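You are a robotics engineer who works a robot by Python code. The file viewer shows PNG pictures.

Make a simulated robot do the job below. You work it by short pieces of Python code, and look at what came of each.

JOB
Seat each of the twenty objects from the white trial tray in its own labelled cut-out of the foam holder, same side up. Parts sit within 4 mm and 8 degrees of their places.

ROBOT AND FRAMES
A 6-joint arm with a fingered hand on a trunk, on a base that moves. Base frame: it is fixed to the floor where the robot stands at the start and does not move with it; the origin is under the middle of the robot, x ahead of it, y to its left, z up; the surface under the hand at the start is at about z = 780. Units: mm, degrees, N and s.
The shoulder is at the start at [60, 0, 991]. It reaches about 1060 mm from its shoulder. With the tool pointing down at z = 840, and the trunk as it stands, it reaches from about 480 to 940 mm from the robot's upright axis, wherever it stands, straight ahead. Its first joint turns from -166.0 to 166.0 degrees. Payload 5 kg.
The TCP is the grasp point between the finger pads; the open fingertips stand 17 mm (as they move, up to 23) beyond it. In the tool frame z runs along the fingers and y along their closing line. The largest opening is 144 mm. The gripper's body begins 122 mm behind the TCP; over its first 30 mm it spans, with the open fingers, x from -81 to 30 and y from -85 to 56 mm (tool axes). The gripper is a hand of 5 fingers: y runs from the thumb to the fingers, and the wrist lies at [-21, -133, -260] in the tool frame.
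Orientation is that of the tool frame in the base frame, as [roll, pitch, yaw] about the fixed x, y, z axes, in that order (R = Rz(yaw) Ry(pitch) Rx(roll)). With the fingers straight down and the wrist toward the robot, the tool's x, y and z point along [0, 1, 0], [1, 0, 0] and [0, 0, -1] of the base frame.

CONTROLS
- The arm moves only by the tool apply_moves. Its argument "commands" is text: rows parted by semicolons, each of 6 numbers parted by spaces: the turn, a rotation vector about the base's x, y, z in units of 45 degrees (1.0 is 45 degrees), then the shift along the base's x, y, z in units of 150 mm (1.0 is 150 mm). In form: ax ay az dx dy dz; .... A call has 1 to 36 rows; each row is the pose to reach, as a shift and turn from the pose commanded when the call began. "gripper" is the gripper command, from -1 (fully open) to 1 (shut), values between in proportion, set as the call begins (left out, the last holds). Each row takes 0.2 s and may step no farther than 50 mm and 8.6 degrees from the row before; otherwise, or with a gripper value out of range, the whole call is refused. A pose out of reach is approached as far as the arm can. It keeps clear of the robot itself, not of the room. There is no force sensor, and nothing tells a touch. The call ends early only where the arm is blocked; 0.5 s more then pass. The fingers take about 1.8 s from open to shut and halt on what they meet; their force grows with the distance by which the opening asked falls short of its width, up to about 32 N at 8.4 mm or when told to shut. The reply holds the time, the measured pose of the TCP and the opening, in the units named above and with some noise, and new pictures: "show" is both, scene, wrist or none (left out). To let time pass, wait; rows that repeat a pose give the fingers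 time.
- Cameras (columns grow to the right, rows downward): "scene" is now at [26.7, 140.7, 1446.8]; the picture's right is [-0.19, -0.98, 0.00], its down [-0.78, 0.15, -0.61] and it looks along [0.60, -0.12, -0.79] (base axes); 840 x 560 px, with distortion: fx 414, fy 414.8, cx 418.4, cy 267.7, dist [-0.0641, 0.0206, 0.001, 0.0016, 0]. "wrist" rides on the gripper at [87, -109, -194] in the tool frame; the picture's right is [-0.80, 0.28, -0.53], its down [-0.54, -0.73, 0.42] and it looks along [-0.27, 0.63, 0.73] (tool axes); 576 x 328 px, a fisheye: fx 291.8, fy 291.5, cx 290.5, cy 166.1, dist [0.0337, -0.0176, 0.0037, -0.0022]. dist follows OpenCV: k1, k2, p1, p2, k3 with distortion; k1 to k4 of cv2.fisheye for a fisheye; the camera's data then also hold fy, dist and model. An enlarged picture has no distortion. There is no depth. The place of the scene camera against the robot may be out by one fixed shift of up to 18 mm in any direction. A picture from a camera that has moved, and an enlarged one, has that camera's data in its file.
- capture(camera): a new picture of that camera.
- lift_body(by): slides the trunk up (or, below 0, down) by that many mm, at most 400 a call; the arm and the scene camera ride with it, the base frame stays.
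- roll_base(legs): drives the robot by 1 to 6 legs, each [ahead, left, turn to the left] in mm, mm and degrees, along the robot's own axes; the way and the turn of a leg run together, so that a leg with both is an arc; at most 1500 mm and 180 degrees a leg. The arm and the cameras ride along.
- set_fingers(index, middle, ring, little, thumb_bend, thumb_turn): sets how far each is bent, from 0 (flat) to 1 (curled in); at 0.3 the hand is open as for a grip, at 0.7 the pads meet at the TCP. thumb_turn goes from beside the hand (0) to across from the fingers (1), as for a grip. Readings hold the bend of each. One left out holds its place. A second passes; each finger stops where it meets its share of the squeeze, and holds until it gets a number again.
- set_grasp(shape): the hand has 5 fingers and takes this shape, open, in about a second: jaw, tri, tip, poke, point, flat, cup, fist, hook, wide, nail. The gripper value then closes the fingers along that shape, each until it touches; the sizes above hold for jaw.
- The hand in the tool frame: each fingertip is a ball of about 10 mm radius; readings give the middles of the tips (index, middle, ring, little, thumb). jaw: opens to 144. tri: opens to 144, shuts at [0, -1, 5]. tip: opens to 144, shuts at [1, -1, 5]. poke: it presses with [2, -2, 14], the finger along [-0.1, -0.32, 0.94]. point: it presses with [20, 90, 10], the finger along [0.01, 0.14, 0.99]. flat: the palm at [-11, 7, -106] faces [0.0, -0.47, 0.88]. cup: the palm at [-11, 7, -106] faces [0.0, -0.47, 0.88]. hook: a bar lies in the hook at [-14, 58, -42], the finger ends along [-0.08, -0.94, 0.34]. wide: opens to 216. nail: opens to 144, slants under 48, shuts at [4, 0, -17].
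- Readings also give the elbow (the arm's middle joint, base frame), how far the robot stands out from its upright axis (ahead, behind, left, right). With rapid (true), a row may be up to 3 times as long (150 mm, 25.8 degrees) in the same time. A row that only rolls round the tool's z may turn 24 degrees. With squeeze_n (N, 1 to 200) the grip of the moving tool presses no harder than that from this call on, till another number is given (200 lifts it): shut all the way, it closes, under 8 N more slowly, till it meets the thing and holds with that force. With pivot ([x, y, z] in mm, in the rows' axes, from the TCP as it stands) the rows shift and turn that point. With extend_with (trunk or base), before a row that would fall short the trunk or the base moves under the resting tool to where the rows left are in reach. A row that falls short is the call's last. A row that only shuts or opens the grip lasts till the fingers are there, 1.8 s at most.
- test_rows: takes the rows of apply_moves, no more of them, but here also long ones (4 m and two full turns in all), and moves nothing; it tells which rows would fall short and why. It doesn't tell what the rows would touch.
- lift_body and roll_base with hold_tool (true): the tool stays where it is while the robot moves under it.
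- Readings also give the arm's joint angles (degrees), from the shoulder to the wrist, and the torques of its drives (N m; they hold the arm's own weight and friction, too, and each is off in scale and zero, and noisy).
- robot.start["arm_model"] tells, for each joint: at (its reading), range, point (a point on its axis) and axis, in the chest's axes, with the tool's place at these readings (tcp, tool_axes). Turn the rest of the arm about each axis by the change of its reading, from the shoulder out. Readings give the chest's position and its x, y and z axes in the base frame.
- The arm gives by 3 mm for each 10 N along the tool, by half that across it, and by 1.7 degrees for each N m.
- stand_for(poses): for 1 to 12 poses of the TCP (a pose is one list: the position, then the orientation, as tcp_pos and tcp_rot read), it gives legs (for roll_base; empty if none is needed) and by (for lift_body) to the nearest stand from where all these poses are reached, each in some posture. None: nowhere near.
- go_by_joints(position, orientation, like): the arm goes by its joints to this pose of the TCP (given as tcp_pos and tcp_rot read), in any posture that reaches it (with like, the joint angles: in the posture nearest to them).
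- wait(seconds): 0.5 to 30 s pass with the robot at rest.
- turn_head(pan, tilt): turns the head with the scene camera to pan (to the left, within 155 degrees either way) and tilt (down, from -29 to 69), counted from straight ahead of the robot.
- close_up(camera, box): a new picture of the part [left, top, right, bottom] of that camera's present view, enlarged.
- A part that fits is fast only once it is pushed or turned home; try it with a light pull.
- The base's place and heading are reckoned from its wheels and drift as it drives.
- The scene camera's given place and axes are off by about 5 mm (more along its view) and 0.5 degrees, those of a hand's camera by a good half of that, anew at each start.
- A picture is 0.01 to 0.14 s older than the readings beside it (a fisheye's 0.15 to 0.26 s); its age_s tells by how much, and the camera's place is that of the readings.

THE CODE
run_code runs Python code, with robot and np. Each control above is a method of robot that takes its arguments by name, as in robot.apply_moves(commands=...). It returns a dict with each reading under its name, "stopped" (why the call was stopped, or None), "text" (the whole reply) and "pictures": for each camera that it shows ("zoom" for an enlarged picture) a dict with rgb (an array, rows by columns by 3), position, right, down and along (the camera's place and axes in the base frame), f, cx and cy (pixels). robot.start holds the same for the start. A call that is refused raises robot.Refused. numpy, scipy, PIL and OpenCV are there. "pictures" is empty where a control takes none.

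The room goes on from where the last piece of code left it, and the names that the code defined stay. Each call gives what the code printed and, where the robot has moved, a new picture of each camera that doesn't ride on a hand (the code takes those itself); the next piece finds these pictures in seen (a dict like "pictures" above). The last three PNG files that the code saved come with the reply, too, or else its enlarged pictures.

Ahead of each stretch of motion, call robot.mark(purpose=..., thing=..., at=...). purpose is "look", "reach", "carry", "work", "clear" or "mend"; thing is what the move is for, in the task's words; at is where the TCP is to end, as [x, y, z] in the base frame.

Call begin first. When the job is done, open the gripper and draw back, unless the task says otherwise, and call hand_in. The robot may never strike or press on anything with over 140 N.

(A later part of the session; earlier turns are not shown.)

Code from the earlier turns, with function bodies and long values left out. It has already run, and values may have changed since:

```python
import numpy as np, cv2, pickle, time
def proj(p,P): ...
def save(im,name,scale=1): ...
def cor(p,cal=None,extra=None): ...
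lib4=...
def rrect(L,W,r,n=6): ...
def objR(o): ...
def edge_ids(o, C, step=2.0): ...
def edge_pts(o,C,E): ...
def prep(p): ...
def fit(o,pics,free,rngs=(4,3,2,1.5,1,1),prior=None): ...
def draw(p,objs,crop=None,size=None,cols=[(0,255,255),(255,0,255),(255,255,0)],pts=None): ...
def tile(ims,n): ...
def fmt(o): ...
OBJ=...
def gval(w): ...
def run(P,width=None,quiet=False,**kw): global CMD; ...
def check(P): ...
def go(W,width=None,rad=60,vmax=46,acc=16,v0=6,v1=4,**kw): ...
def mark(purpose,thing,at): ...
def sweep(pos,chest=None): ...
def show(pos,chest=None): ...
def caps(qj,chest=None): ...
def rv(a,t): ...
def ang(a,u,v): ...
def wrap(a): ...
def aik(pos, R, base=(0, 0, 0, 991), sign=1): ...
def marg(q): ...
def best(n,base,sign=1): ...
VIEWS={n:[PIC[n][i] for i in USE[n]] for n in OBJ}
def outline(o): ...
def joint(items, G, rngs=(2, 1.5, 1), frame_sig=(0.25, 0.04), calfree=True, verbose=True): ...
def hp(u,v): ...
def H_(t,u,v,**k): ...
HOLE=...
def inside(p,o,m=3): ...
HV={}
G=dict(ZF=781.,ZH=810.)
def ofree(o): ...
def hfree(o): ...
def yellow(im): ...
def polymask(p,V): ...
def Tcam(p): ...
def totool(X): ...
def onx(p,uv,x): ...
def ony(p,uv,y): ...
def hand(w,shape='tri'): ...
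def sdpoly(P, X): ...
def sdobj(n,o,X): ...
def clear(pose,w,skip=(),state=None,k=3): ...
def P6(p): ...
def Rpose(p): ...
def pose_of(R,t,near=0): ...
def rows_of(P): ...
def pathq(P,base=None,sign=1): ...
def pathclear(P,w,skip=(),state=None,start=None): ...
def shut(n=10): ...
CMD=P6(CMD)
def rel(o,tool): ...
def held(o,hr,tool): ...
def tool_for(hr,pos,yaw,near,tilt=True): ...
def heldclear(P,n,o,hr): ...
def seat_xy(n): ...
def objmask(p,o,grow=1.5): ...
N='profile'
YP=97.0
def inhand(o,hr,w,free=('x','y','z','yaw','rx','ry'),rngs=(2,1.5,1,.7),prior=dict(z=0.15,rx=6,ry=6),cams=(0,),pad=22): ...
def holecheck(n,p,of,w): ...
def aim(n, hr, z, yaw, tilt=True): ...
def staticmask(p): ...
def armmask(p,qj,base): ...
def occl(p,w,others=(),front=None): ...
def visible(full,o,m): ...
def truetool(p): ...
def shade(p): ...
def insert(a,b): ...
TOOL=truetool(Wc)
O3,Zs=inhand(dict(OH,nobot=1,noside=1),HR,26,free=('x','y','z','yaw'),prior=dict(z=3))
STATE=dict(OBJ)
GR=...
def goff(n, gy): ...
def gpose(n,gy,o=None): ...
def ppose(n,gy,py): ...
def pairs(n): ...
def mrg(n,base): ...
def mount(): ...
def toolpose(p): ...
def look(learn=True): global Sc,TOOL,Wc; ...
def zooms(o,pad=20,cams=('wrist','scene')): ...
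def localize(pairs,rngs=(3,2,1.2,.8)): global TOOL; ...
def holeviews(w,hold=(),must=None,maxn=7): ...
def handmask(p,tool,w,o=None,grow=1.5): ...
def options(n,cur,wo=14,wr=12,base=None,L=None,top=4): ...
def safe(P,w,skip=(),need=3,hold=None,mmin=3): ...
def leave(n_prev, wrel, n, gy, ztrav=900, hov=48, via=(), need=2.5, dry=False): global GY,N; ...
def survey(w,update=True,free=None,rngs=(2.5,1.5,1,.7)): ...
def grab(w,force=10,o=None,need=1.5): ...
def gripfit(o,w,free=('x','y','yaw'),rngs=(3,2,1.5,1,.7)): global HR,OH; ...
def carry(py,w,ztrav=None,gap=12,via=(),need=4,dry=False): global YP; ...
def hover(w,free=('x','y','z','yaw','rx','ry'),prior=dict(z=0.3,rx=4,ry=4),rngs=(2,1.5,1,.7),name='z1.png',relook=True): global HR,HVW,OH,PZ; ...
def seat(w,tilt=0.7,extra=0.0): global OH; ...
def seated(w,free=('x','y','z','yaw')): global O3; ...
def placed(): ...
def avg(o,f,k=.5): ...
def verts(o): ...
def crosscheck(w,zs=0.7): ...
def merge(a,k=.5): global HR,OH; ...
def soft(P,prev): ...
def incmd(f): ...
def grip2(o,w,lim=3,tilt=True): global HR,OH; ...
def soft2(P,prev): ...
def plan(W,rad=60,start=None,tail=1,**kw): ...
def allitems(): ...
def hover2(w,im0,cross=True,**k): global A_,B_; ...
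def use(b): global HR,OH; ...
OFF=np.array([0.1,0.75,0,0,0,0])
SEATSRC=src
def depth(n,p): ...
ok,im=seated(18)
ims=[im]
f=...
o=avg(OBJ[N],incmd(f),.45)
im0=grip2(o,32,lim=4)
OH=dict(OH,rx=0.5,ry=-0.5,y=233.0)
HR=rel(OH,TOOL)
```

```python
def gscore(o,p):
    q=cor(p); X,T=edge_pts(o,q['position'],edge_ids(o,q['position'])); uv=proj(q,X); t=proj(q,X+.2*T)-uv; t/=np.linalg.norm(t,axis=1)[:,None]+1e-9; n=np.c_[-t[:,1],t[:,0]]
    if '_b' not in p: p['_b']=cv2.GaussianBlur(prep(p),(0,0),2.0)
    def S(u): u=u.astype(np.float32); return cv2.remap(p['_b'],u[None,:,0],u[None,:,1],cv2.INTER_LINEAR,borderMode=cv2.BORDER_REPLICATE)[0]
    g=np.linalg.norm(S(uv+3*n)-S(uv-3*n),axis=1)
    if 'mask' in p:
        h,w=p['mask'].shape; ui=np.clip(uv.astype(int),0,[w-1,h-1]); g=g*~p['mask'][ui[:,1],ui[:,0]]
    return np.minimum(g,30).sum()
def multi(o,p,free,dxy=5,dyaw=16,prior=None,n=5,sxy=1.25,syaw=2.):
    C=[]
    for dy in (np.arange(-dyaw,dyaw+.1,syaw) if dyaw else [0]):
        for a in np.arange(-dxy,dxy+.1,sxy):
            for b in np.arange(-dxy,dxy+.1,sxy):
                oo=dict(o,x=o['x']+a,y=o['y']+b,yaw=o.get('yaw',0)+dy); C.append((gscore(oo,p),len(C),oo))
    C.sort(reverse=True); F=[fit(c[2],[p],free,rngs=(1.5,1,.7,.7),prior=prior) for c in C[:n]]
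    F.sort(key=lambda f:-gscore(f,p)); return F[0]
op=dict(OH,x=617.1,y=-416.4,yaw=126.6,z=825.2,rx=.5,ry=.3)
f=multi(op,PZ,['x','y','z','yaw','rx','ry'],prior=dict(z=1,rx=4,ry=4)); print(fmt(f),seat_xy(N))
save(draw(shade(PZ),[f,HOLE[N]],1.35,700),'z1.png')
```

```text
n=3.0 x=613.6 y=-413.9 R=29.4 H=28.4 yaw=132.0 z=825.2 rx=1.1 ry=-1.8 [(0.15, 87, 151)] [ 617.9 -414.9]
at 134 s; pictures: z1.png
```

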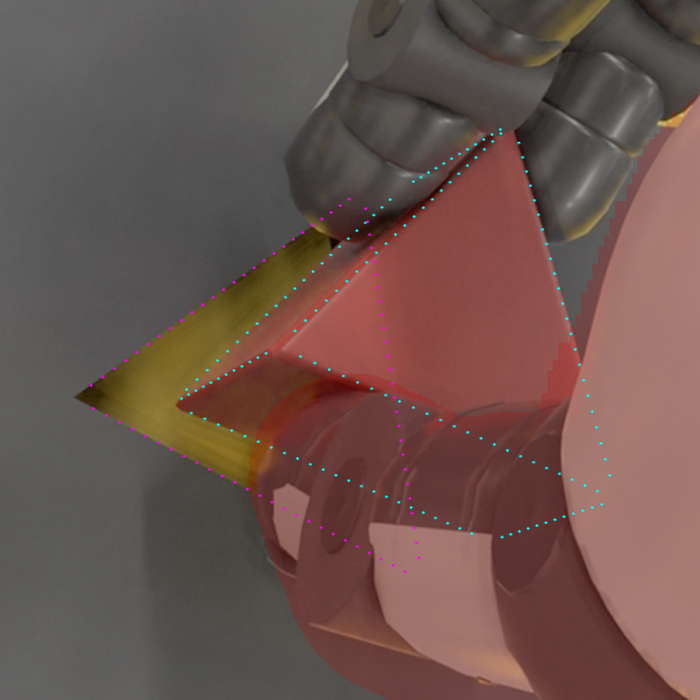

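```python
use(f)
def trim(gap=5,tilt=.7):
    t=tool_for(HR,[*seat_xy(N),G['ZH']+gap],YP,CMD[3]); t[4:]=TOOL[4:]+(t[4:]-TOOL[4:])*tilt
    if OH['t'] in('cyl','ball'): t[3]=TOOL[3]
    t[:3]=np.array([*seat_xy(N),G['ZH']+gap])-Rpose(t)@HR[1]; t=t-OFF-(TOOL-CMD-OFF)*[.5,.4,.5,.7,.5,.5]
    print('trim',t-CMD); n=int(abs(t[3]-CMD[3])/7)+1
    run([CMD+(t-CMD)*k for k in list(np.arange(1,n+1)/n*.75)+[.96,1,1]])
trim(5)
im=hover(36,prior=dict(z=1,rx=3,ry=3),rngs=(1.5,1,.7,.7))
save(np.hstack([draw(shade(PZ),[OH,HOLE[N]],1.2,800),draw(shade(dict(PZ,mask=PZ['mask']&False)),[OH,HOLE[N]],1.2,800,cols=[(0,0,0)])*0+cv2.resize(shade(dict(PZ,mask=PZ['mask']&False))['rgb'],(800,800))]),'z1.png')
```

```text
trim [ 3.9 -2.3 -6.9 -5.2 -0.6  1.4]
t 135.2 stop None cmd [ 622.2 -421.4  846.9 -119.1   -0.6    1.4] tcp [622.5, -420.8, 845.3] [178.8, 0.9, -29.1] w 23.1 q [25.4, 45.7, 0.0, 64.4, -66.5, 92.1, 77.5] chest [2.0, -0.9, 991.0]
   tips [[12.4, 11.6, 5.9], [-11.6, 25.8, 4.5], [-0.7, -26.8, 4.0]] bend [0.68, 0.61, 1.0, 1.0, 0.61, 1.0]
raw tool-cmd [-0.4, -0.3, -0.6, 0.1, 0.1, -0.0] 
['triangle', 'half', 'wedge', 'soap', 'pentagon', 'v9']
located tool-cmd [-0.73, 0.32, 0.06, -0.01, 0.08, -0.05] [(0.05, 28), (0.06, 65), (0.05, 39), (0.07, 75), (0.04, 65), (0.03, 38)]
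pred n=3.0 x=617.5 y=-414.4 R=29.4 H=28.4 yaw=127.1 z=818.7 rx=0.4 ry=-0.7 
fit  n=3.0 x=617.7 y=-414.7 R=29.4 H=28.4 yaw=128.1 z=818.7 rx=0.4 ry=-1.5 [(0.16, 84, 151)]
off seat [-0.1  0.2] yaw 1.3 gap 5.2
at 135 s; pictures: scene, z1.png
```

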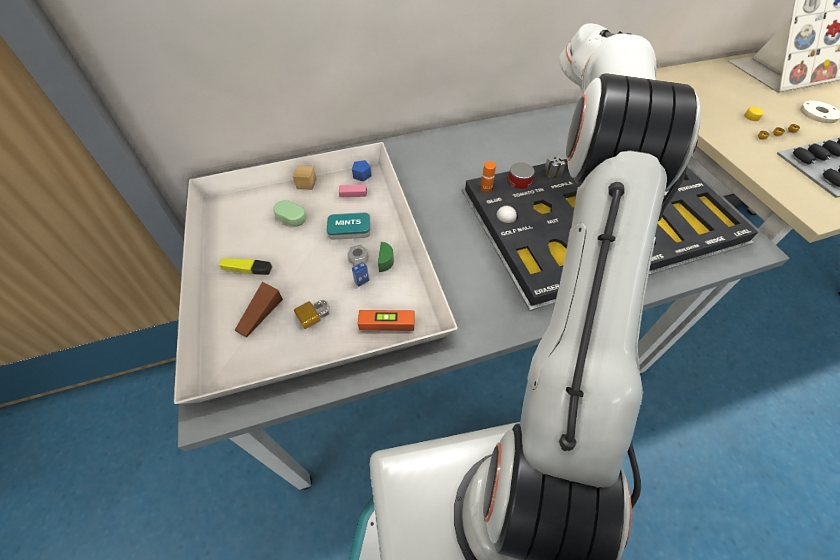

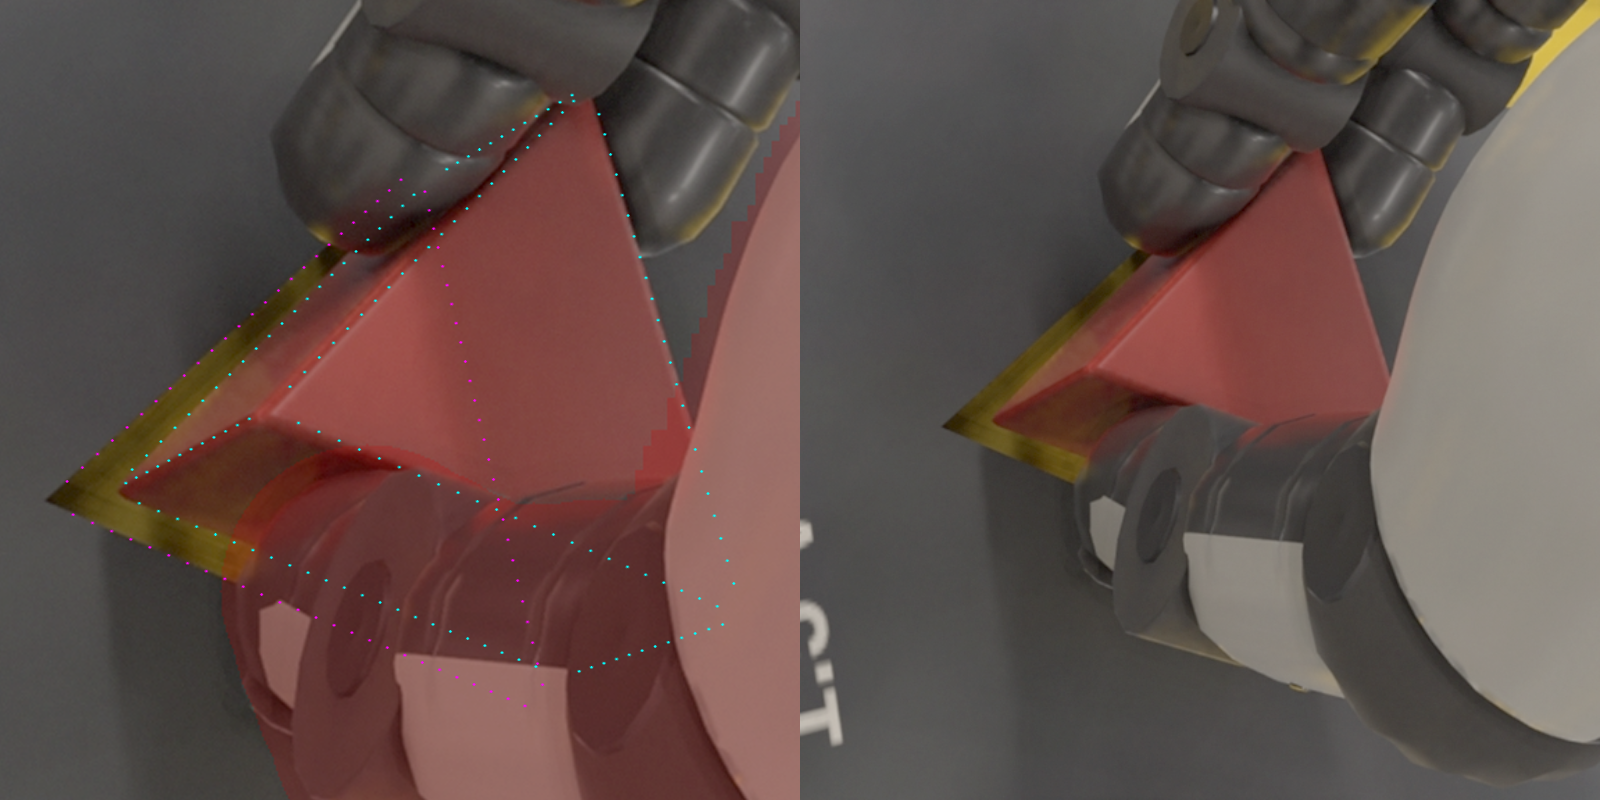

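```python
exec(SEATSRC.replace("a=tgt(G['ZH']+4)","a=tgt(min(G['ZH']+4,OH['z']-1.5))").replace("P=[a+[0,0,(CMD[2]-a[2])*.5,0,0,0]]+","P=([a+[0,0,(CMD[2]-a[2])*.5,0,0,0]] if CMD[2]-a[2]>3 else [])+"))
YP-=0.4
seat(36); ok,im=seated(36); ims=[im]; save(im,'z1.png')
options('mints',CMD[3]);options('soap',CMD[3]);options('padlock',CMD[3]); print(ok)
```

```text
shift [ 0.  -0.5 -1.5 -1.7 -0.2  1. ] to fall 1.5 [('dbat', 37.5), ('profile', 56.5), ('cork', 80.9)]
t 136.6 stop None cmd [ 622.2 -421.8  831.2 -120.7   -0.8    2.5] tcp [622.4, -422.5, 832.5] [178.3, 1.7, -30.7] w 22.7 q [25.2, 48.0, 0.0, 62.8, -67.5, 93.8, 78.1] chest [1.9, -0.8, 991.0]
   tips [[12.4, 11.6, 5.9], [-12.0, 25.8, 4.6], [-0.7, -26.8, 4.0]] bend [0.68, 0.61, 1.0, 1.0, 0.61, 1.0]
raw tool-cmd [0.4, -0.7, 1.7, 0.2, 0.0, -0.2] 
located tool-cmd [-0.65, 0.35, 1.78, 0.17, 0.12, -0.08] [(None, 0), (0.04, 65), (0.04, 46), (0.1, 82), (0.05, 65), (0.06, 38), (0.04, 126)]
pred n=3.0 x=617.5 y=-415.1 R=29.4 H=28.4 yaw=126.6 z=804.8 rx=0.2 ry=-0.5 nobot=1.0 noside=1.0 
fit  n=3.0 x=617.2 y=-416.1 R=29.4 H=28.4 yaw=128.4 z=804.8 rx=0.2 ry=-0.5 nobot=1.0 noside=1.0 [(0.05, 40, 69)]
below foam top 8.7 of 12.0 off seat [-0.7 -1.3]
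   mints (-7.0, -83.1, 10, 27, ('nut', 8.8), ('dbat', 178.7))
   mints (-7.0, 96.9, 10, 5, ('nut', 8.8), ('dbat', 131.6))
   mints (173.0, 96.9, -5, 5, ('nut', 0.3), ('dbat', 131.6))
   mints (173.0, -83.1, -5, 27, ('nut', 0.3), ('dbat', 178.7))
   soap (-42.7, -83.1, 51, 25, ('cube', 19.1), ('ball', 122.8))
   soap (-42.7, 96.9, 51, -4, ('cube', 19.1), ('ball', 107.3))
   soap (137.3, 96.9, -99, -4, ('cube', 29.3), ('ball', 107.3))
   soap (137.3, -83.1, -99, 25, ('cube', 29.3), ('ball', 122.8))
   padlock (-156.3, -83.1, 20, 16, ('wedge', 15.2), ('ball', 107.8))
   padlock (23.7, 96.9, -3, -6, ('wedge', 2.7), ('ball', 78.0))
True
at 137 s; pictures: scene, z1.png
```

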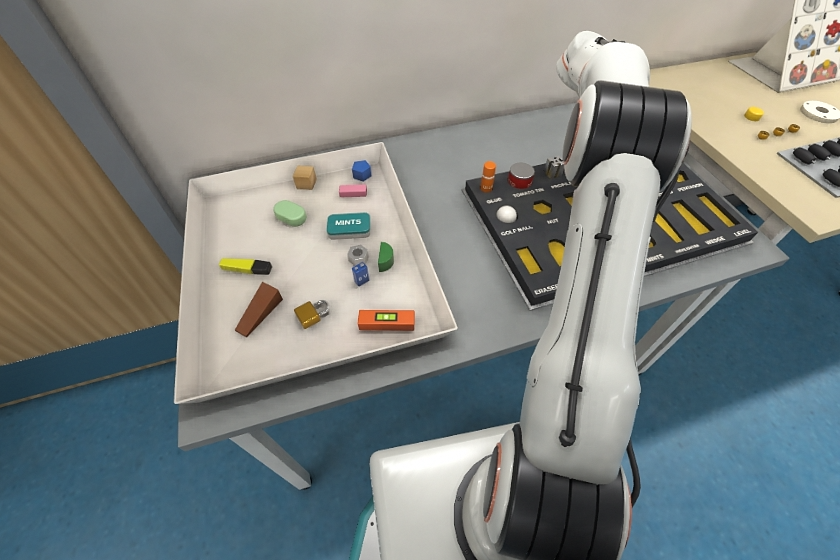

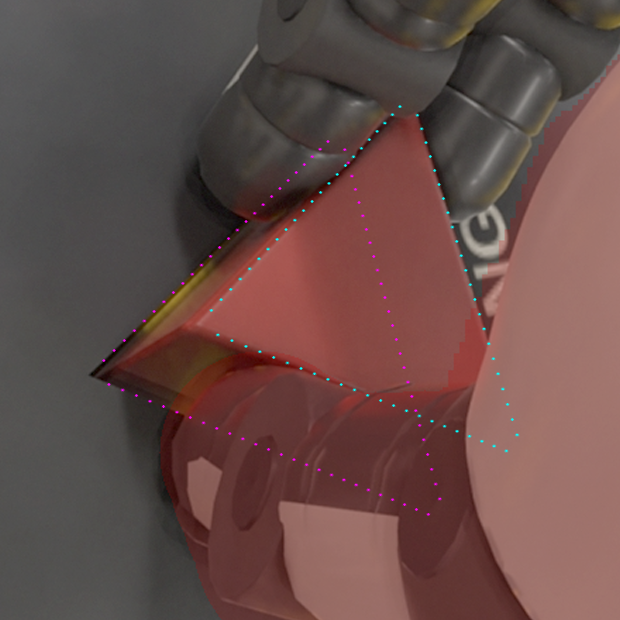

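```python
placed(); leave('triangle',56,'padlock',-156.3,ztrav=885); f,p=survey(56)
save(draw(p,f,1.9,620),'z1.png')
```

```text
path: rows 21 margin 24 step 6 [('triangle', 5.2), ('wedge', 35.7), ('padlock', 36.0)] [] every row is in reach
t 144.5 stop None cmd [ 441.9  266.7  852.4 -156.3    0.     0. ] tcp [440.8, 268.0, 851.8] [180.0, -0.1, -66.4] w 57.6 q [-34.4, 31.7, 0.0, 86.3, -35.5, 121.9, 147.6] chest [0.7, 1.9, 991.0]
   tips [[12.3, 38.4, 5.7], [-13.2, 39.8, 5.7], [0.2, -38.8, 3.7]] bend [0.54, 0.54, 0.95, 0.96, 0.54, 1.0]
raw tool-cmd [0.6, -0.5, 0.1, 0.1, -0.0, 0.0] 
map  x=441.9 y=266.7 L=32.9 W=36.7 H=20.1 yaw=-66.3 z=784.4 
seen x=443.5 y=267.2 L=32.9 W=36.7 H=20.1 yaw=-66.1 z=784.4 [(0.09, 49, 114)]
at 145 s; pictures: scene, z1.png
```

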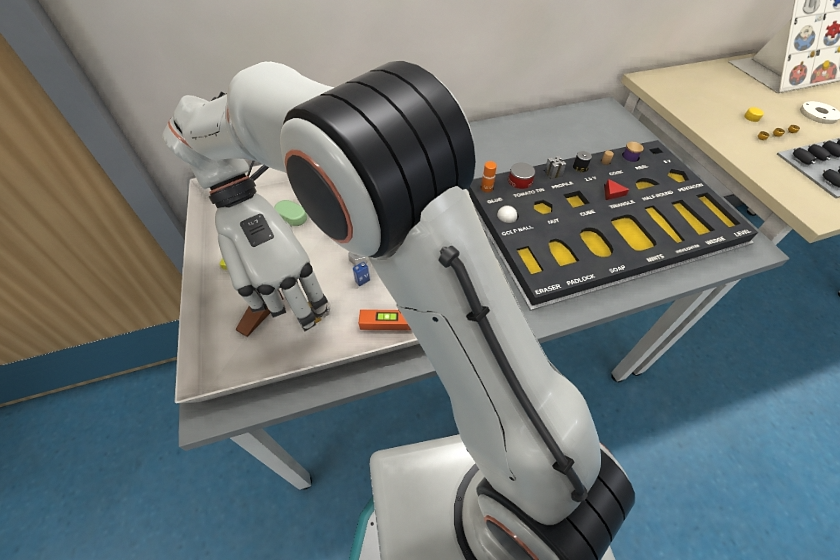

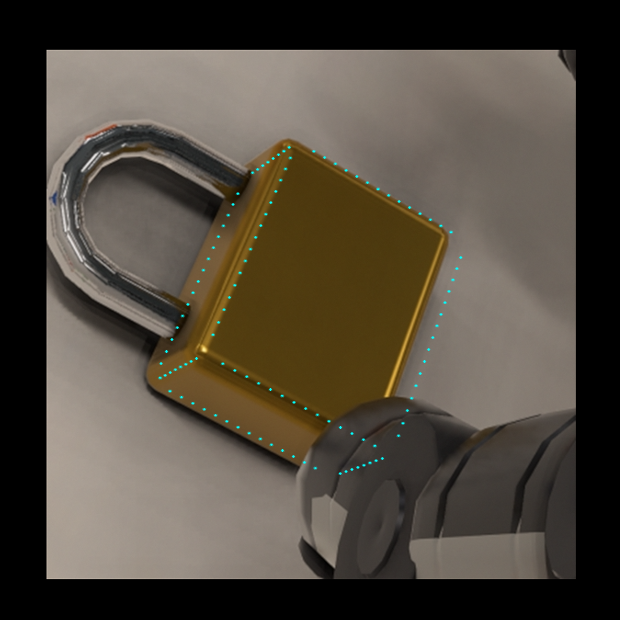

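```python
lib15=r'''
def inset(P,b):
    e=np.roll(P,-1,0)-P; l=np.linalg.norm(e,axis=1); keep=l>1e-6
    n=np.c_[e[:,1],-e[:,0]]/np.maximum(l,1e-9)[:,None]
    for i in np.where(~keep)[0]: n[i]=n[i-1]
    m=np.roll(n,1,0); return P-b*(n+m)/(1+(n*m).sum(1))[:,None]
def core(o):
    b=o.get('b',0)
    if not b: return verts(o)
    P=outline(o); H=np.full(len(P),float(o['H']))
    if o['t']=='wedge': H=np.where(P[:,0]>0,o['H'],o['H0'])
    P=inset(P,b); R=objR(o); c=np.array([o['x'],o['y'],o['z']])
    return np.c_[P,H-b]@R.T+c, np.c_[P,0*H+b]@R.T+c
def edge_pts(o,C,E):
    if o['t']=='ball': return _edge_pts0(o,C,E)
    T,B=core(o); V=np.array([T,B,T-o.get('zf',0)*objR(o)[:,2]]); I=E[:,:4].astype(int); A=V[I[:,1],I[:,0]];Bb=V[I[:,3],I[:,2]]
    d=Bb-A; X=A+d*E[:,4:5]; d=d/(np.linalg.norm(d,axis=1)[:,None]+1e-9)
    if o.get('b'):
        n=np.cross(d,X-C); n/=np.linalg.norm(n,axis=1)[:,None]; c=(T.mean(0)+B.mean(0))/2
        X=X+o['b']*n*np.sign(np.einsum('ij,ij->i',n,X-c))[:,None]
    return X,d
'''
_edge_pts0=edge_pts; exec(lib15)
src=lib4[lib4.index('def edge_ids'):lib4.index('def edge_pts')].replace("if not(o.get('sil') and fr[i]): add(i,0,j,0)","if fr[i] and 'zf' in o: add(i,2,j,2)\n        elif not(o.get('sil') and fr[i]) and not(o.get('front') and not fr[i]): add(i,0,j,0)").replace("V=(T,B);","V=(T,B,T);").replace("T,B=verts(o)","T,B=core(o)")
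exec(src)
init=dict(padlock=dict(L=33.5,W=40,H=21.4,b=2.0,x=442.3,y=266.5),soap=dict(L=77.5,W=46,r=22.9,H=24,b=5),mints=dict(L=91.5,W=56,r=12,H=24,b=2),eraser=dict(L=61.8,W=24,H=16.5,b=1.5),hl=dict(L=103.5,W=27,W0=18,W1=22,H=16.5,b=2),v9=dict(L=25.8,W=16.8,H=45,b=1.5),level=dict(L=99.7,W=29.8,H=25,b=1.2),cube=dict(L=39.8,W=39.8,H=39.8,b=1.5),wedge=dict(b=1.0,H0=4,L=96))
TEST={}
for n,d in init.items():
    o=dict(OBJ[n],sil=1,**d); ps=zooms(o,18,('scene',))[0]; ps['mask']=occl(ps,56,front=o)
    V=[q_ for q_ in VIEWS[n]]
    fr=[k for k in ofree(o) if k!='s']+['b']
    TEST[n]=o=fit(o,V,fr,rngs=(1.5,1.2,1,.7),prior=dict(b=.5,L=1.,W=1.,H=2,r=2,H0=2)); print(n,fmt(o))
ims=[draw(q_,TEST[n],1.3,300) for n in TEST for q_ in VIEWS[n]]
save(tile(ims,6),'z1.png')
```

```text
padlock x=442.3 y=266.7 L=33.4 W=39.4 H=19.1 yaw=-66.2 z=784.4 sil=1.0 b=2.1 [(0.07, 61, 64), (0.12, 54, 64), (0.06, 64, 64), (0.33, 13, 64)]
soap x=710.2 y=296.5 L=77.3 W=45.1 r=22.9 H=25.3 yaw=47.8 z=784.4 sil=1.0 b=5.0 [(0.1, 64, 98), (0.09, 87, 98)]
mints x=647.1 y=171.8 L=89.8 W=53.6 r=10.9 H=20.5 yaw=83.0 z=784.4 sil=1.0 b=-1.6 [(0.07, 116, 128), (0.05, 126, 128)]
eraser x=758.0 y=153.1 L=61.5 W=23.9 H=17.2 yaw=81.0 z=784.4 sil=1.0 b=0.4 [(0.07, 85, 86), (0.04, 86, 86)]
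hl x=581.5 y=387.0 L=103.0 W=26.1 W0=17.2 W1=21.1 s=18.2 H=16.9 yaw=-107.4 z=784.4 sil=1.0 b=2.0 [(0.05, 103, 106), (0.04, 101, 106)]
v9 x=505.4 y=160.2 L=25.6 W=16.5 H=44.5 yaw=-63.0 z=784.4 sil=1.0 b=1.5 [(0.09, 62, 62), (0.15, 52, 62), (0.14, 57, 62)]
level x=402.6 y=125.8 L=99.0 W=29.8 H=23.4 yaw=78.3 z=784.4 sil=1.0 b=1.3 [(0.19, 130, 130), (0.14, 118, 130)]
cube x=813.0 y=260.3 L=39.1 W=38.5 H=40.7 yaw=-17.6 z=784.4 sil=1.0 b=1.5 [(0.11, 65, 94), (0.27, 77, 94), (0.09, 63, 94)]
wedge x=467.1 y=358.6 L=95.7 W=39.6 H=33.0 H0=4.6 yaw=-39.3 z=784.4 W0=28.1 sil=1.0 b=0.7 [(0.06, 134, 134), (0.05, 133, 134)]
at 145 s; pictures: z1.png
```

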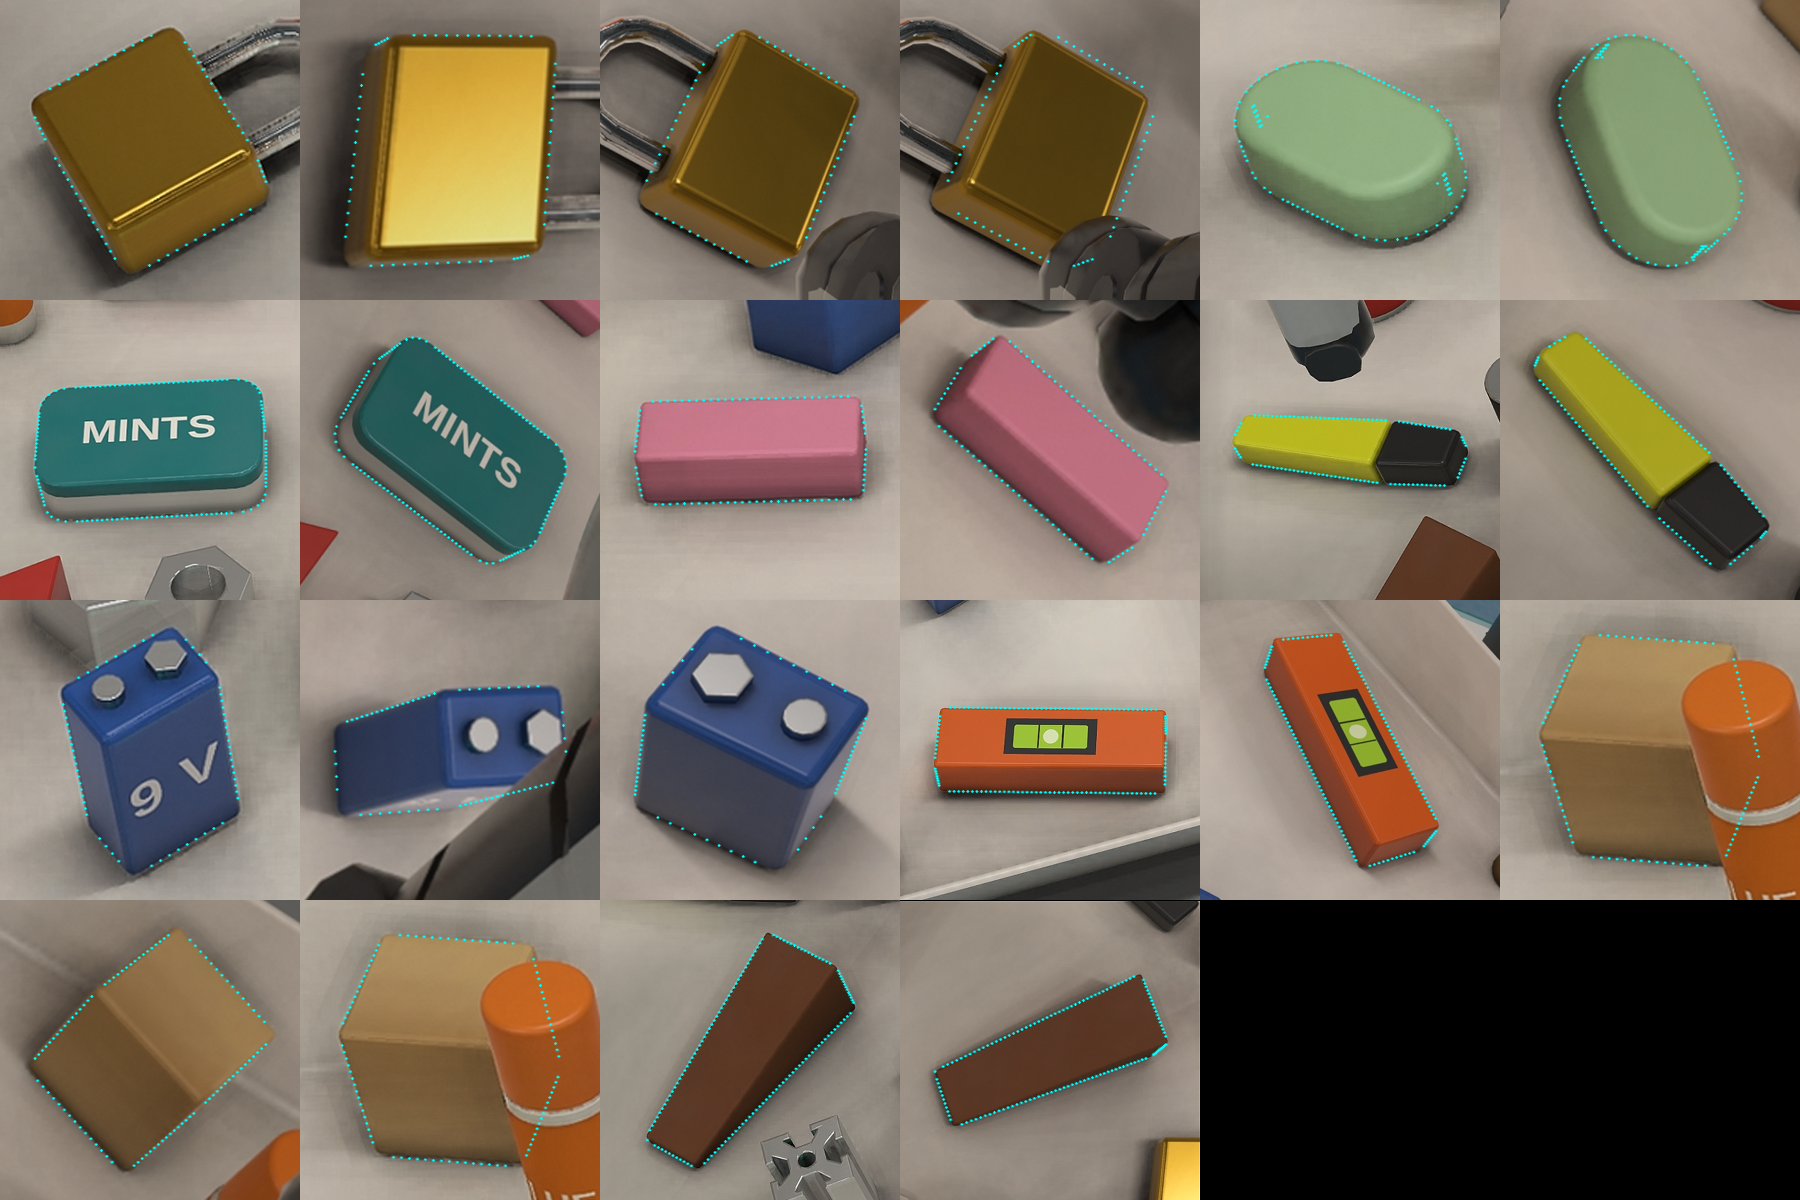

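```python
_rrect0=rrect
def rrect(L,W,r,n=6):
    if r>W/2-0.3:
        a=np.radians(np.linspace(-90,90,11)); h=np.c_[L/2-W/2+W/2*np.cos(a),W/2*np.sin(a)]; return np.vstack([h,-h])
    return _rrect0(L,W,r,n)
exec(lib15.replace("0*H+b]","0*H+b+o.get('zb',0)]"))
for n in TEST:
    if n!='mints': OBJ[n].update(TEST[n]); OBJ[n].pop('q',0)
OBJ['soap']['r']=99; OBJ['soap'].update(fit(OBJ['soap'],VIEWS['soap'],['x','y','L','W','H','yaw','b'],rngs=(1.5,1,.7),prior=dict(b=.7))); print(fmt(OBJ['soap']))
m=fit(dict(OBJ['mints'],sil=1,L=91.3,W=55.8,r=12,H=23,zb=16,b=1.5),VIEWS['mints'],['x','y','L','W','r','H','zb','yaw'],rngs=(2,1.5,1,.7),prior=dict(H=2,zb=2,L=1,W=1)); print(fmt(m)); OBJ['mints'].update(m)
f=multi(OBJ['padlock'],p,['x','y','yaw'],dyaw=0); print(fmt(f))
ims=[draw(p,f,1.5,400)]
for n in('v9','level'):
    pp=zooms(OBJ[n],18,('wrist',))[0]; g=multi(OBJ[n],pp,['x','y','yaw'],dyaw=0); print(n,g['x']-OBJ[n]['x'],g['y']-OBJ[n]['y'],g['q']); ims.append(draw(pp,g,1.3,400))
ims+=[draw(VIEWS['soap'][0],OBJ['soap'],1.3,400)]+[draw(q_,m,1.3,400) for q_ in VIEWS['mints']]
save(tile(ims,3),'z1.png')
```

```text
x=710.1 y=296.4 L=77.1 W=45.0 r=99.0 H=25.5 yaw=48.0 z=784.4 sil=1.0 b=5.1 [(0.1, 65, 76), (0.08, 75, 76)]
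Traceback (most recent call last):
  File "code64", line 11, in <module>
    m=fit(dict(OBJ['mints'],sil=1,L=91.3,W=55.8,r=12,H=23,zb=16,b=1.5),VIEWS['mints'],['x','y','L','W','r','H','zb','yaw'],rngs=(2,1.5,1,.7),prior=dict(H=2,zb=2,L=1,W=1)); print(fmt(m)); OBJ['mints'].update(m)
IndexError: index 4 is out of bounds for axis 1 with size 4
at 145 s; pictures: none, as the robot has not moved
```

```python
m=fit(dict(OBJ['mints'],sil=1,L=91.3,W=55.8,r=12,H=23,zb=15,b=1.5),VIEWS['mints'],['x','y','L','W','H','zb','yaw'],rngs=(2,1.5,1,.7),prior=dict(H=2,zb=2,L=1,W=1)); print(fmt(m))
f=multi(OBJ['padlock'],p,['x','y','yaw'],dyaw=0); print(fmt(f))
ims=[draw(p,f,1.5,400)]
for n in('v9','level'):
    pp=zooms(OBJ[n],18,('wrist',))[0]; g=multi(OBJ[n],pp,['x','y','yaw'],dyaw=0); print(n,g['x']-OBJ[n]['x'],g['y']-OBJ[n]['y'],g['q']); ims.append(draw(pp,g,1.3,400))
ims+=[draw(VIEWS['soap'][0],OBJ['soap'],1.3,400)]+[draw(q_,m,1.3,400) for q_ in VIEWS['mints']]
save(tile(ims,3),'z1.png')
```

```text
x=647.1 y=171.6 L=90.8 W=54.9 r=12.0 H=21.7 yaw=83.0 z=784.4 sil=1.0 zb=13.2 b=1.5 [(0.05, 112, 112), (0.04, 111, 112)]
x=444.4 y=265.5 L=33.4 W=39.4 H=19.1 yaw=-66.3 z=784.4 sil=1.0 b=2.1 [(0.06, 53, 64)]
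v9 2.506703326577963 -0.7756552023402605 [(0.08, 56, 62)]
level 2.6975595408046047 -1.394664889998623 [(0.13, 130, 130)]
at 145 s; pictures: z1.png
```

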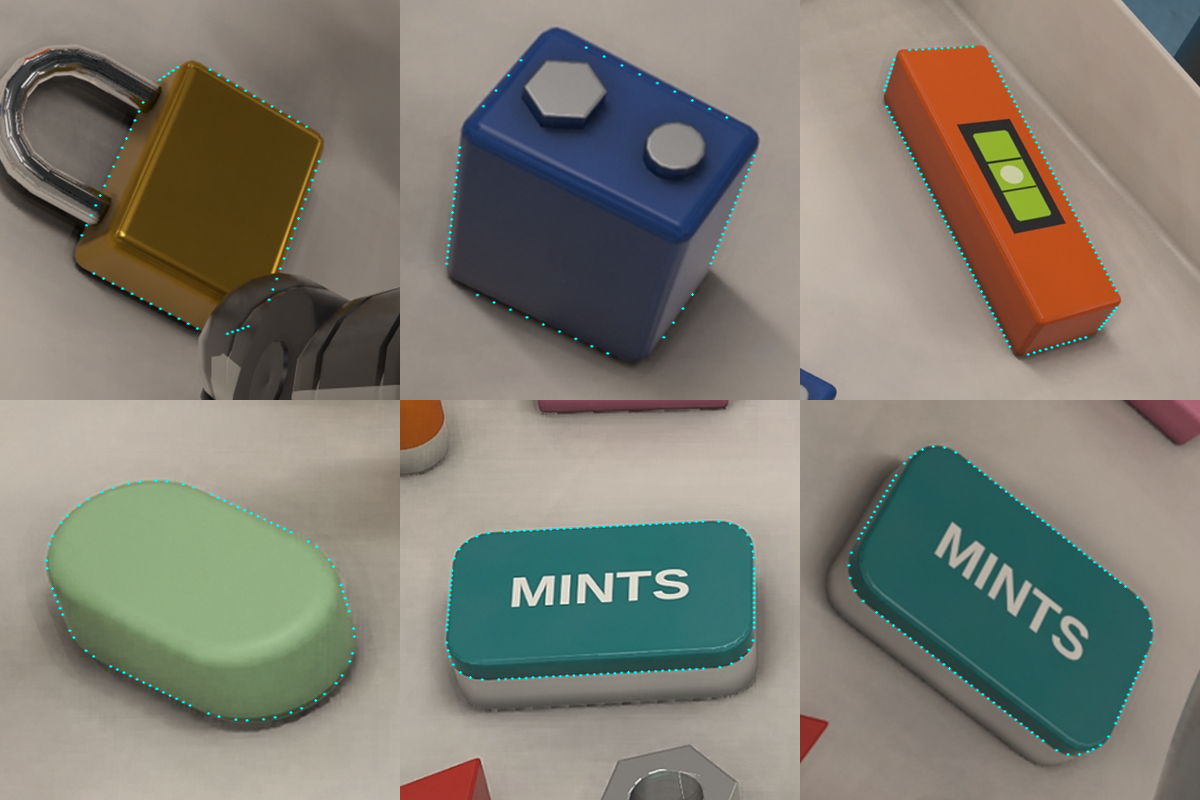

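```python
OBJ['mints'].update(m); OBJ['mints'].pop('q',0); GR['padlock']=(14,39.5)
o=avg(OBJ[N],incmd(f),.6); grab(55,12,o)
def grip3(o,w,lim=3,dxy=3,dyaw=4):
    global OH,HR,PG
    look(); PG=p=zooms(o,22,('wrist',))[0]; p['mask']=occl(p,w,front=o)
    OH=multi(o,p,['x','y','yaw'],dxy=dxy,dyaw=dyaw,n=3,sxy=1.); HR=rel(OH,TOOL); print('in grip',fmt(OH),'tool frame',HR[1],'yaw in tool %.1f'%wrap(OH['yaw']-TOOL[3]))
    im0=draw(p,OH,1.5,620); save(im0,'z1.png'); assert OH['q'][0][0]<.35
    return im0
im0=grip3(o,37)
carry(-83,37,ztrav=852)
hover2(37,im0,prior=dict(z=.7,rx=2,ry=2))
```

```text
path: rows 4 margin 21 step 4 [('wedge', 15.0), ('rim', 38.4), ('level', 44.5)] [] every row is in reach
own clearance [('padlock', 7.3), ('rim', 38.4), ('wall', 309.6)]
t 147.1 stop None cmd [ 443.4  266.1  803.9 -156.3    0.     0. ] tcp [444.1, 266.7, 803.0] [180.0, -0.2, -66.5] w 37.7 q [-34.3, 35.4, 0.0, 88.0, -31.2, 113.9, 151.3] chest [0.8, 2.0, 990.9]
   tips [[12.7, 27.4, 4.8], [-11.9, 27.6, 5.0], [-0.4, -29.2, 4.1]] bend [0.61, 0.61, 0.98, 1.0, 0.59, 1.0]
raw tool-cmd [0.6, 1.9, -0.7, 0.0, -0.0, 0.0] 
in grip x=444.7 y=267.2 L=33.4 W=39.4 H=19.1 yaw=-65.8 z=784.4 sil=1.0 b=2.1 [(0.11, 45, 64)] tool frame [ 0.1 -1.1 19.2] yaw in tool 90.4
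path: rows 19 margin 18 step 9 [('wedge', 20.2), ('rim', 24.3), ('v9', 30.2)] [('v9', 19.5), ('rim', 22.6), ('wedge', 30.0)] every row is in reach
t 151.8 stop None cmd [ 466.1 -236.7  844.7  -83.5    0.     0. ] tcp [466.4, -236.5, 843.7] [179.9, 0.1, 6.4] w 37.2 q [16.0, 1.6, 0.0, 129.3, -65.3, 53.6, 89.2] chest [1.4, -0.3, 990.7]
   tips [[12.7, 27.4, 4.8], [-13.3, 27.6, 5.0], [-0.4, -29.2, 4.1]] bend [0.61, 0.61, 1.0, 1.0, 0.6, 1.0]
raw tool-cmd [-0.4, -0.4, 0.8, -0.0, -0.3, 0.1] 
['padlock', 'eraser', 'soap', 'nut', 'mints', 'cube', 'hl']
located tool-cmd [-1.44, -1.31, 0.11, -0.02, -0.28, 0.14] [(0.04, 39), (0.02, 82), (0.04, 48), (0.03, 54), (0.04, 89), (0.03, 76), (0.03, 114)]
pred x=464.6 y=-237.0 L=33.4 W=39.4 H=19.1 yaw=6.9 z=825.6 sil=1.0 b=2.1 rx=-0.2 ry=0.2 
fit  x=465.2 y=-236.0 L=33.4 W=39.4 H=19.1 yaw=5.9 z=827.7 sil=1.0 b=2.1 rx=-0.1 ry=-0.0 [(0.06, 47, 64)]
off seat [-0.8 -0.4] yaw -1.0 gap 14.2
scene sees 0.50
scene frame [-0.01, 0.05, -0.07, -0.0, -0.0, -0.0] 2 scene alone: off seat [-1.56, 0.87] [(0.2, 43, 64)] | both [-1.09, 0.25] dz -0.6 [(0.13, 38, 64), (0.17, 40, 64)]
at 152 s; pictures: scene, z1.png
```

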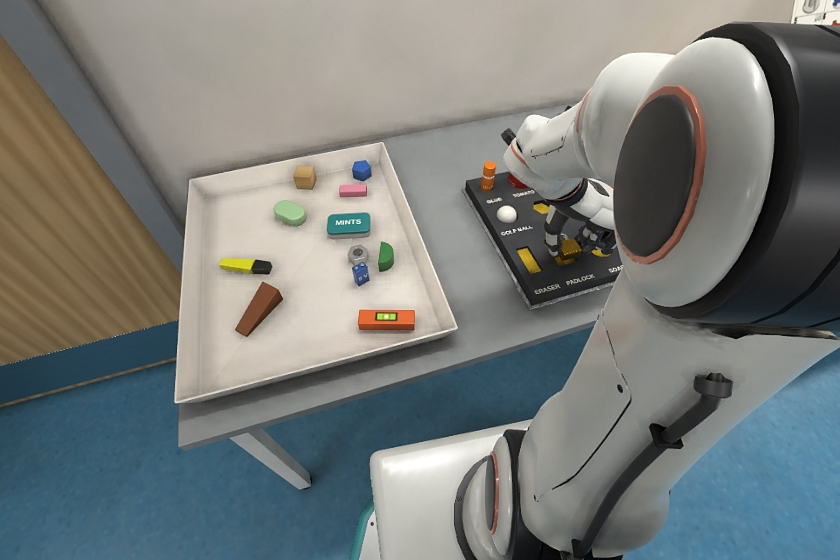

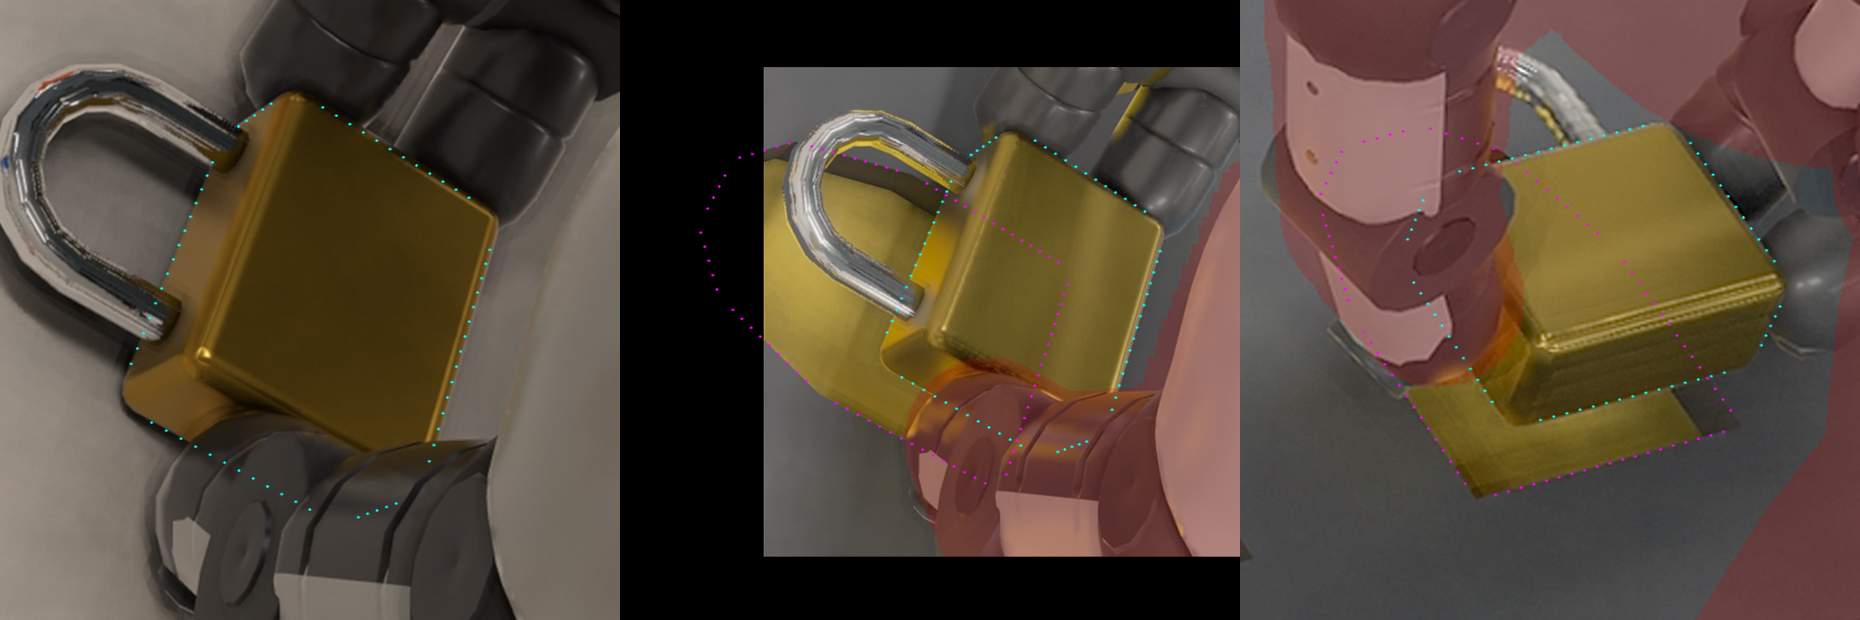

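```python
def soft2(P,prev):
    P=np.array(P); k=len(P)-2
    if k<0: a=prev; head=[]
    else:
        if k>0 and np.linalg.norm((P[k-1]-P[-1])[:3])<34: k-=1
        a=P[k]; head=list(P[:k+1])
    return np.array(head+[a+(P[-1]-a)*f for f in(.5,.76,.88,.94,.975,.993,1)])
OH=fit(dict(OH,z=826.2),[PZ],['x','y','yaw'],rngs=(1.5,1,.7)); OH['yaw']=(OH['yaw']+6.9)/2; print(fmt(OH),seat_xy(N)); use(OH)
for n,p in HVW.items(): HV[n].append(p)
seat(37); ok,im=seated(37)
def wide(w,name='z1.png'):
    o=O3; Z=zooms(dict(o,z=G['ZH']-5,H=25,L=max(o.get('L',0),70 if N=='padlock' else 0)),25)
    save(np.hstack([draw(shade(z),[O3,HOLE[N]],1.5,700) for z in Z]),name)
wide(37); print(ok)
```

```text
x=464.7 y=-236.9 L=33.4 W=39.4 H=19.1 yaw=6.3 z=826.2 sil=1.0 b=2.1 rx=-0.1 ry=-0.0 [(0.18, 47, 64)] [ 466.  -235.6]
shift [ 0.6  0.  -8.7  0.6 -0.1  0.1] to fall 8.2 [('ball', 108.0), ('rim', 195.7), ('wall', 411.1)]
t 152.9 stop None cmd [ 466.7 -236.7  831.2  -83.    -0.1    0.1] tcp [468.1, -236.0, 831.3] [179.8, 0.2, 7.0] w 36.1 q [16.0, 3.0, 0.0, 129.9, -66.4, 51.8, 91.5] chest [1.4, -0.3, 990.8]
   tips [[12.7, 27.4, 4.8], [-13.0, 27.8, 4.3], [-0.4, -29.2, 4.1]] bend [0.6, 0.6, 1.0, 1.0, 0.6, 1.0]
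raw tool-cmd [0.2, -0.6, 0.0, -0.1, -0.1, 0.0] 
located tool-cmd [-1.1, -0.11, 1.13, -0.04, -0.21, 0.09] [(0.07, 35), (0.02, 82), (0.07, 45), (0.03, 54), (0.03, 87), (0.04, 76), (0.03, 114)]
pred x=465.6 y=-235.7 L=33.4 W=39.4 H=19.1 yaw=6.9 z=813.7 sil=1.0 b=2.1 rx=-0.1 ry=0.0 nobot=1.0 noside=1.0 
fit  x=465.4 y=-235.9 L=33.4 W=39.4 H=19.1 yaw=7.3 z=813.7 sil=1.0 b=2.1 rx=-0.1 ry=0.0 nobot=1.0 noside=1.0 [(0.01, 25, 27)]
below foam top -0.2 of 9.0 off seat [-0.6 -0.3]
True
at 153 s; pictures: scene, z1.png
```

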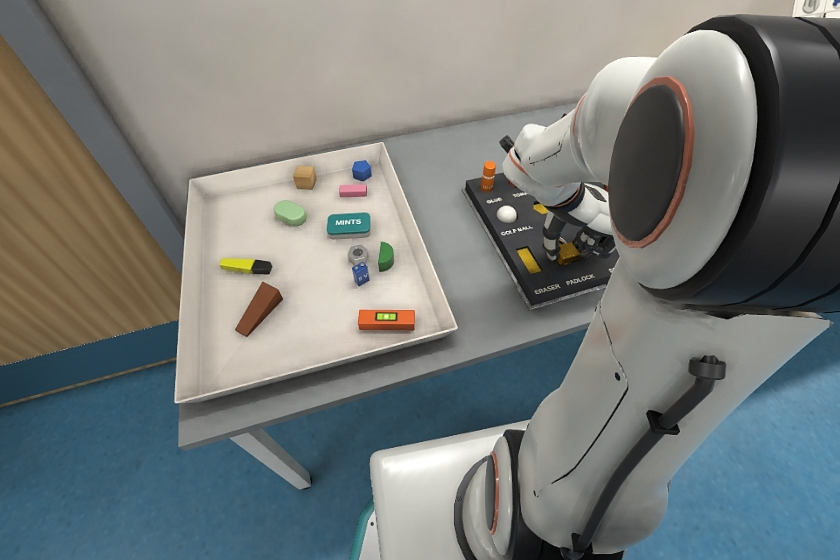

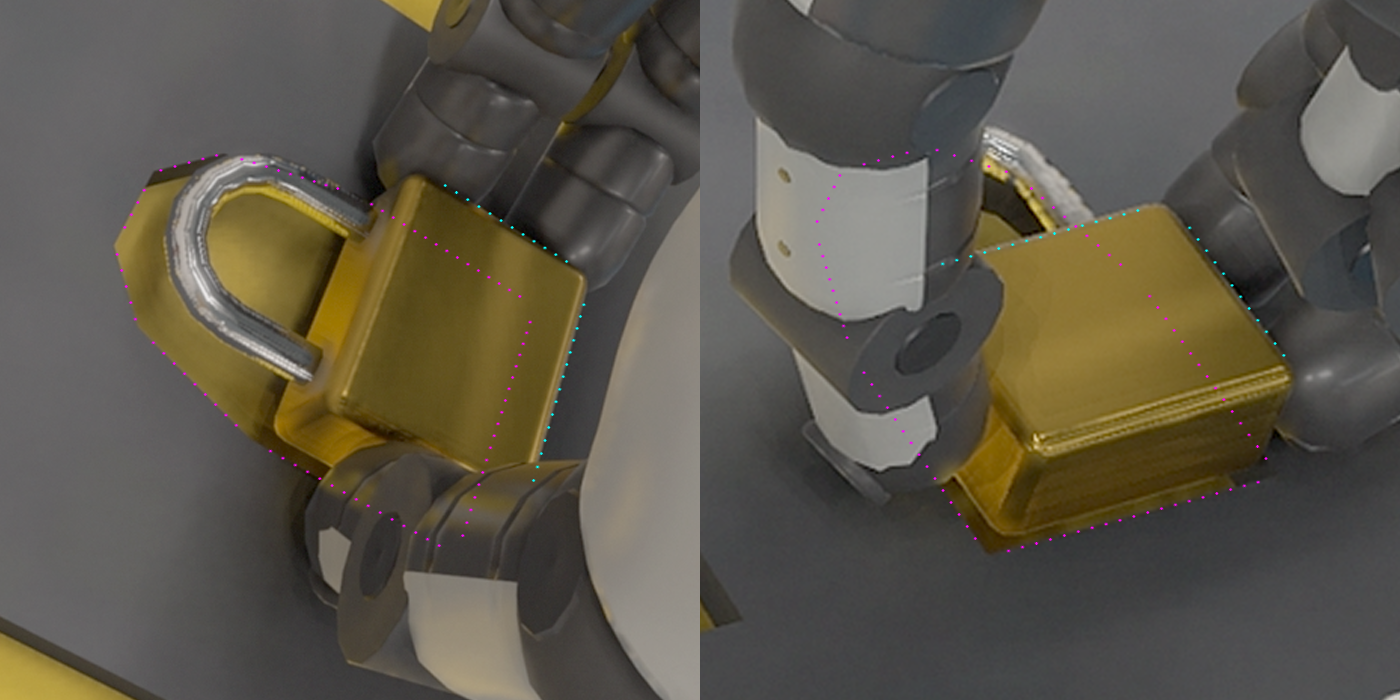

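```python
def survey(w,dxy=3):
    look(); o=OBJ[N]; p=zooms(o,20,('wrist',))[0]; p['mask']=occl(p,w,front=o)
    f=multi(o,p,['x','y','yaw'],dxy=dxy,dyaw=0,n=3,sxy=1.); print('map ',fmt(o)); print('seen',fmt(f)); VIEWS[N].append(p)
    return f,p
def verify(n,w):
    o=STATE[n]; z=zooms(dict(o,z=G['ZH']-5,H=25),25,('scene',))[0]; v=visible(Sc,o,occl(Sc,w))
    print(n,'visible %.2f'%v); return draw(shade(z),[dict(o,nobot=1,noside=1),HOLE[n]],1.5,620)
placed(); leave('padlock',56,'soap',-42,ztrav=895); f,p=survey(56)
save(np.hstack([verify('padlock',56),draw(p,f,1.4,620)]),'z1.png')
```

```text
path: rows 18 margin 17 step 7 [('padlock', 8.3), ('soap', 28.5), ('cube', 38.5)] [] every row is in reach
t 159.0 stop None cmd [710.1 296.4 851.4 -42.    0.    0. ] tcp [709.2, 298.5, 851.3] [-179.9, 0.1, 48.1] w 56.6 q [-34.6, 40.0, 0.0, 72.8, -61.7, 75.4, 72.8] chest [0.5, 1.6, 990.9]
   tips [[12.0, 37.8, 4.8], [-11.5, 37.8, 4.7], [-0.2, -39.0, 4.8]] bend [0.55, 0.54, 0.95, 0.96, 0.55, 1.0]
raw tool-cmd [-0.2, 1.1, -0.2, 0.0, -0.1, 0.1] 
map  x=710.1 y=296.4 L=77.1 W=45.0 r=99.0 H=25.5 yaw=48.0 z=784.4 sil=1.0 b=5.1 [(0.1, 65, 76), (0.08, 75, 76)]
seen x=710.5 y=296.4 L=77.1 W=45.0 r=99.0 H=25.5 yaw=48.0 z=784.4 sil=1.0 b=5.1 [(0.08, 59, 76)]
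padlock visible 1.00
at 159 s; pictures: scene, z1.png
```

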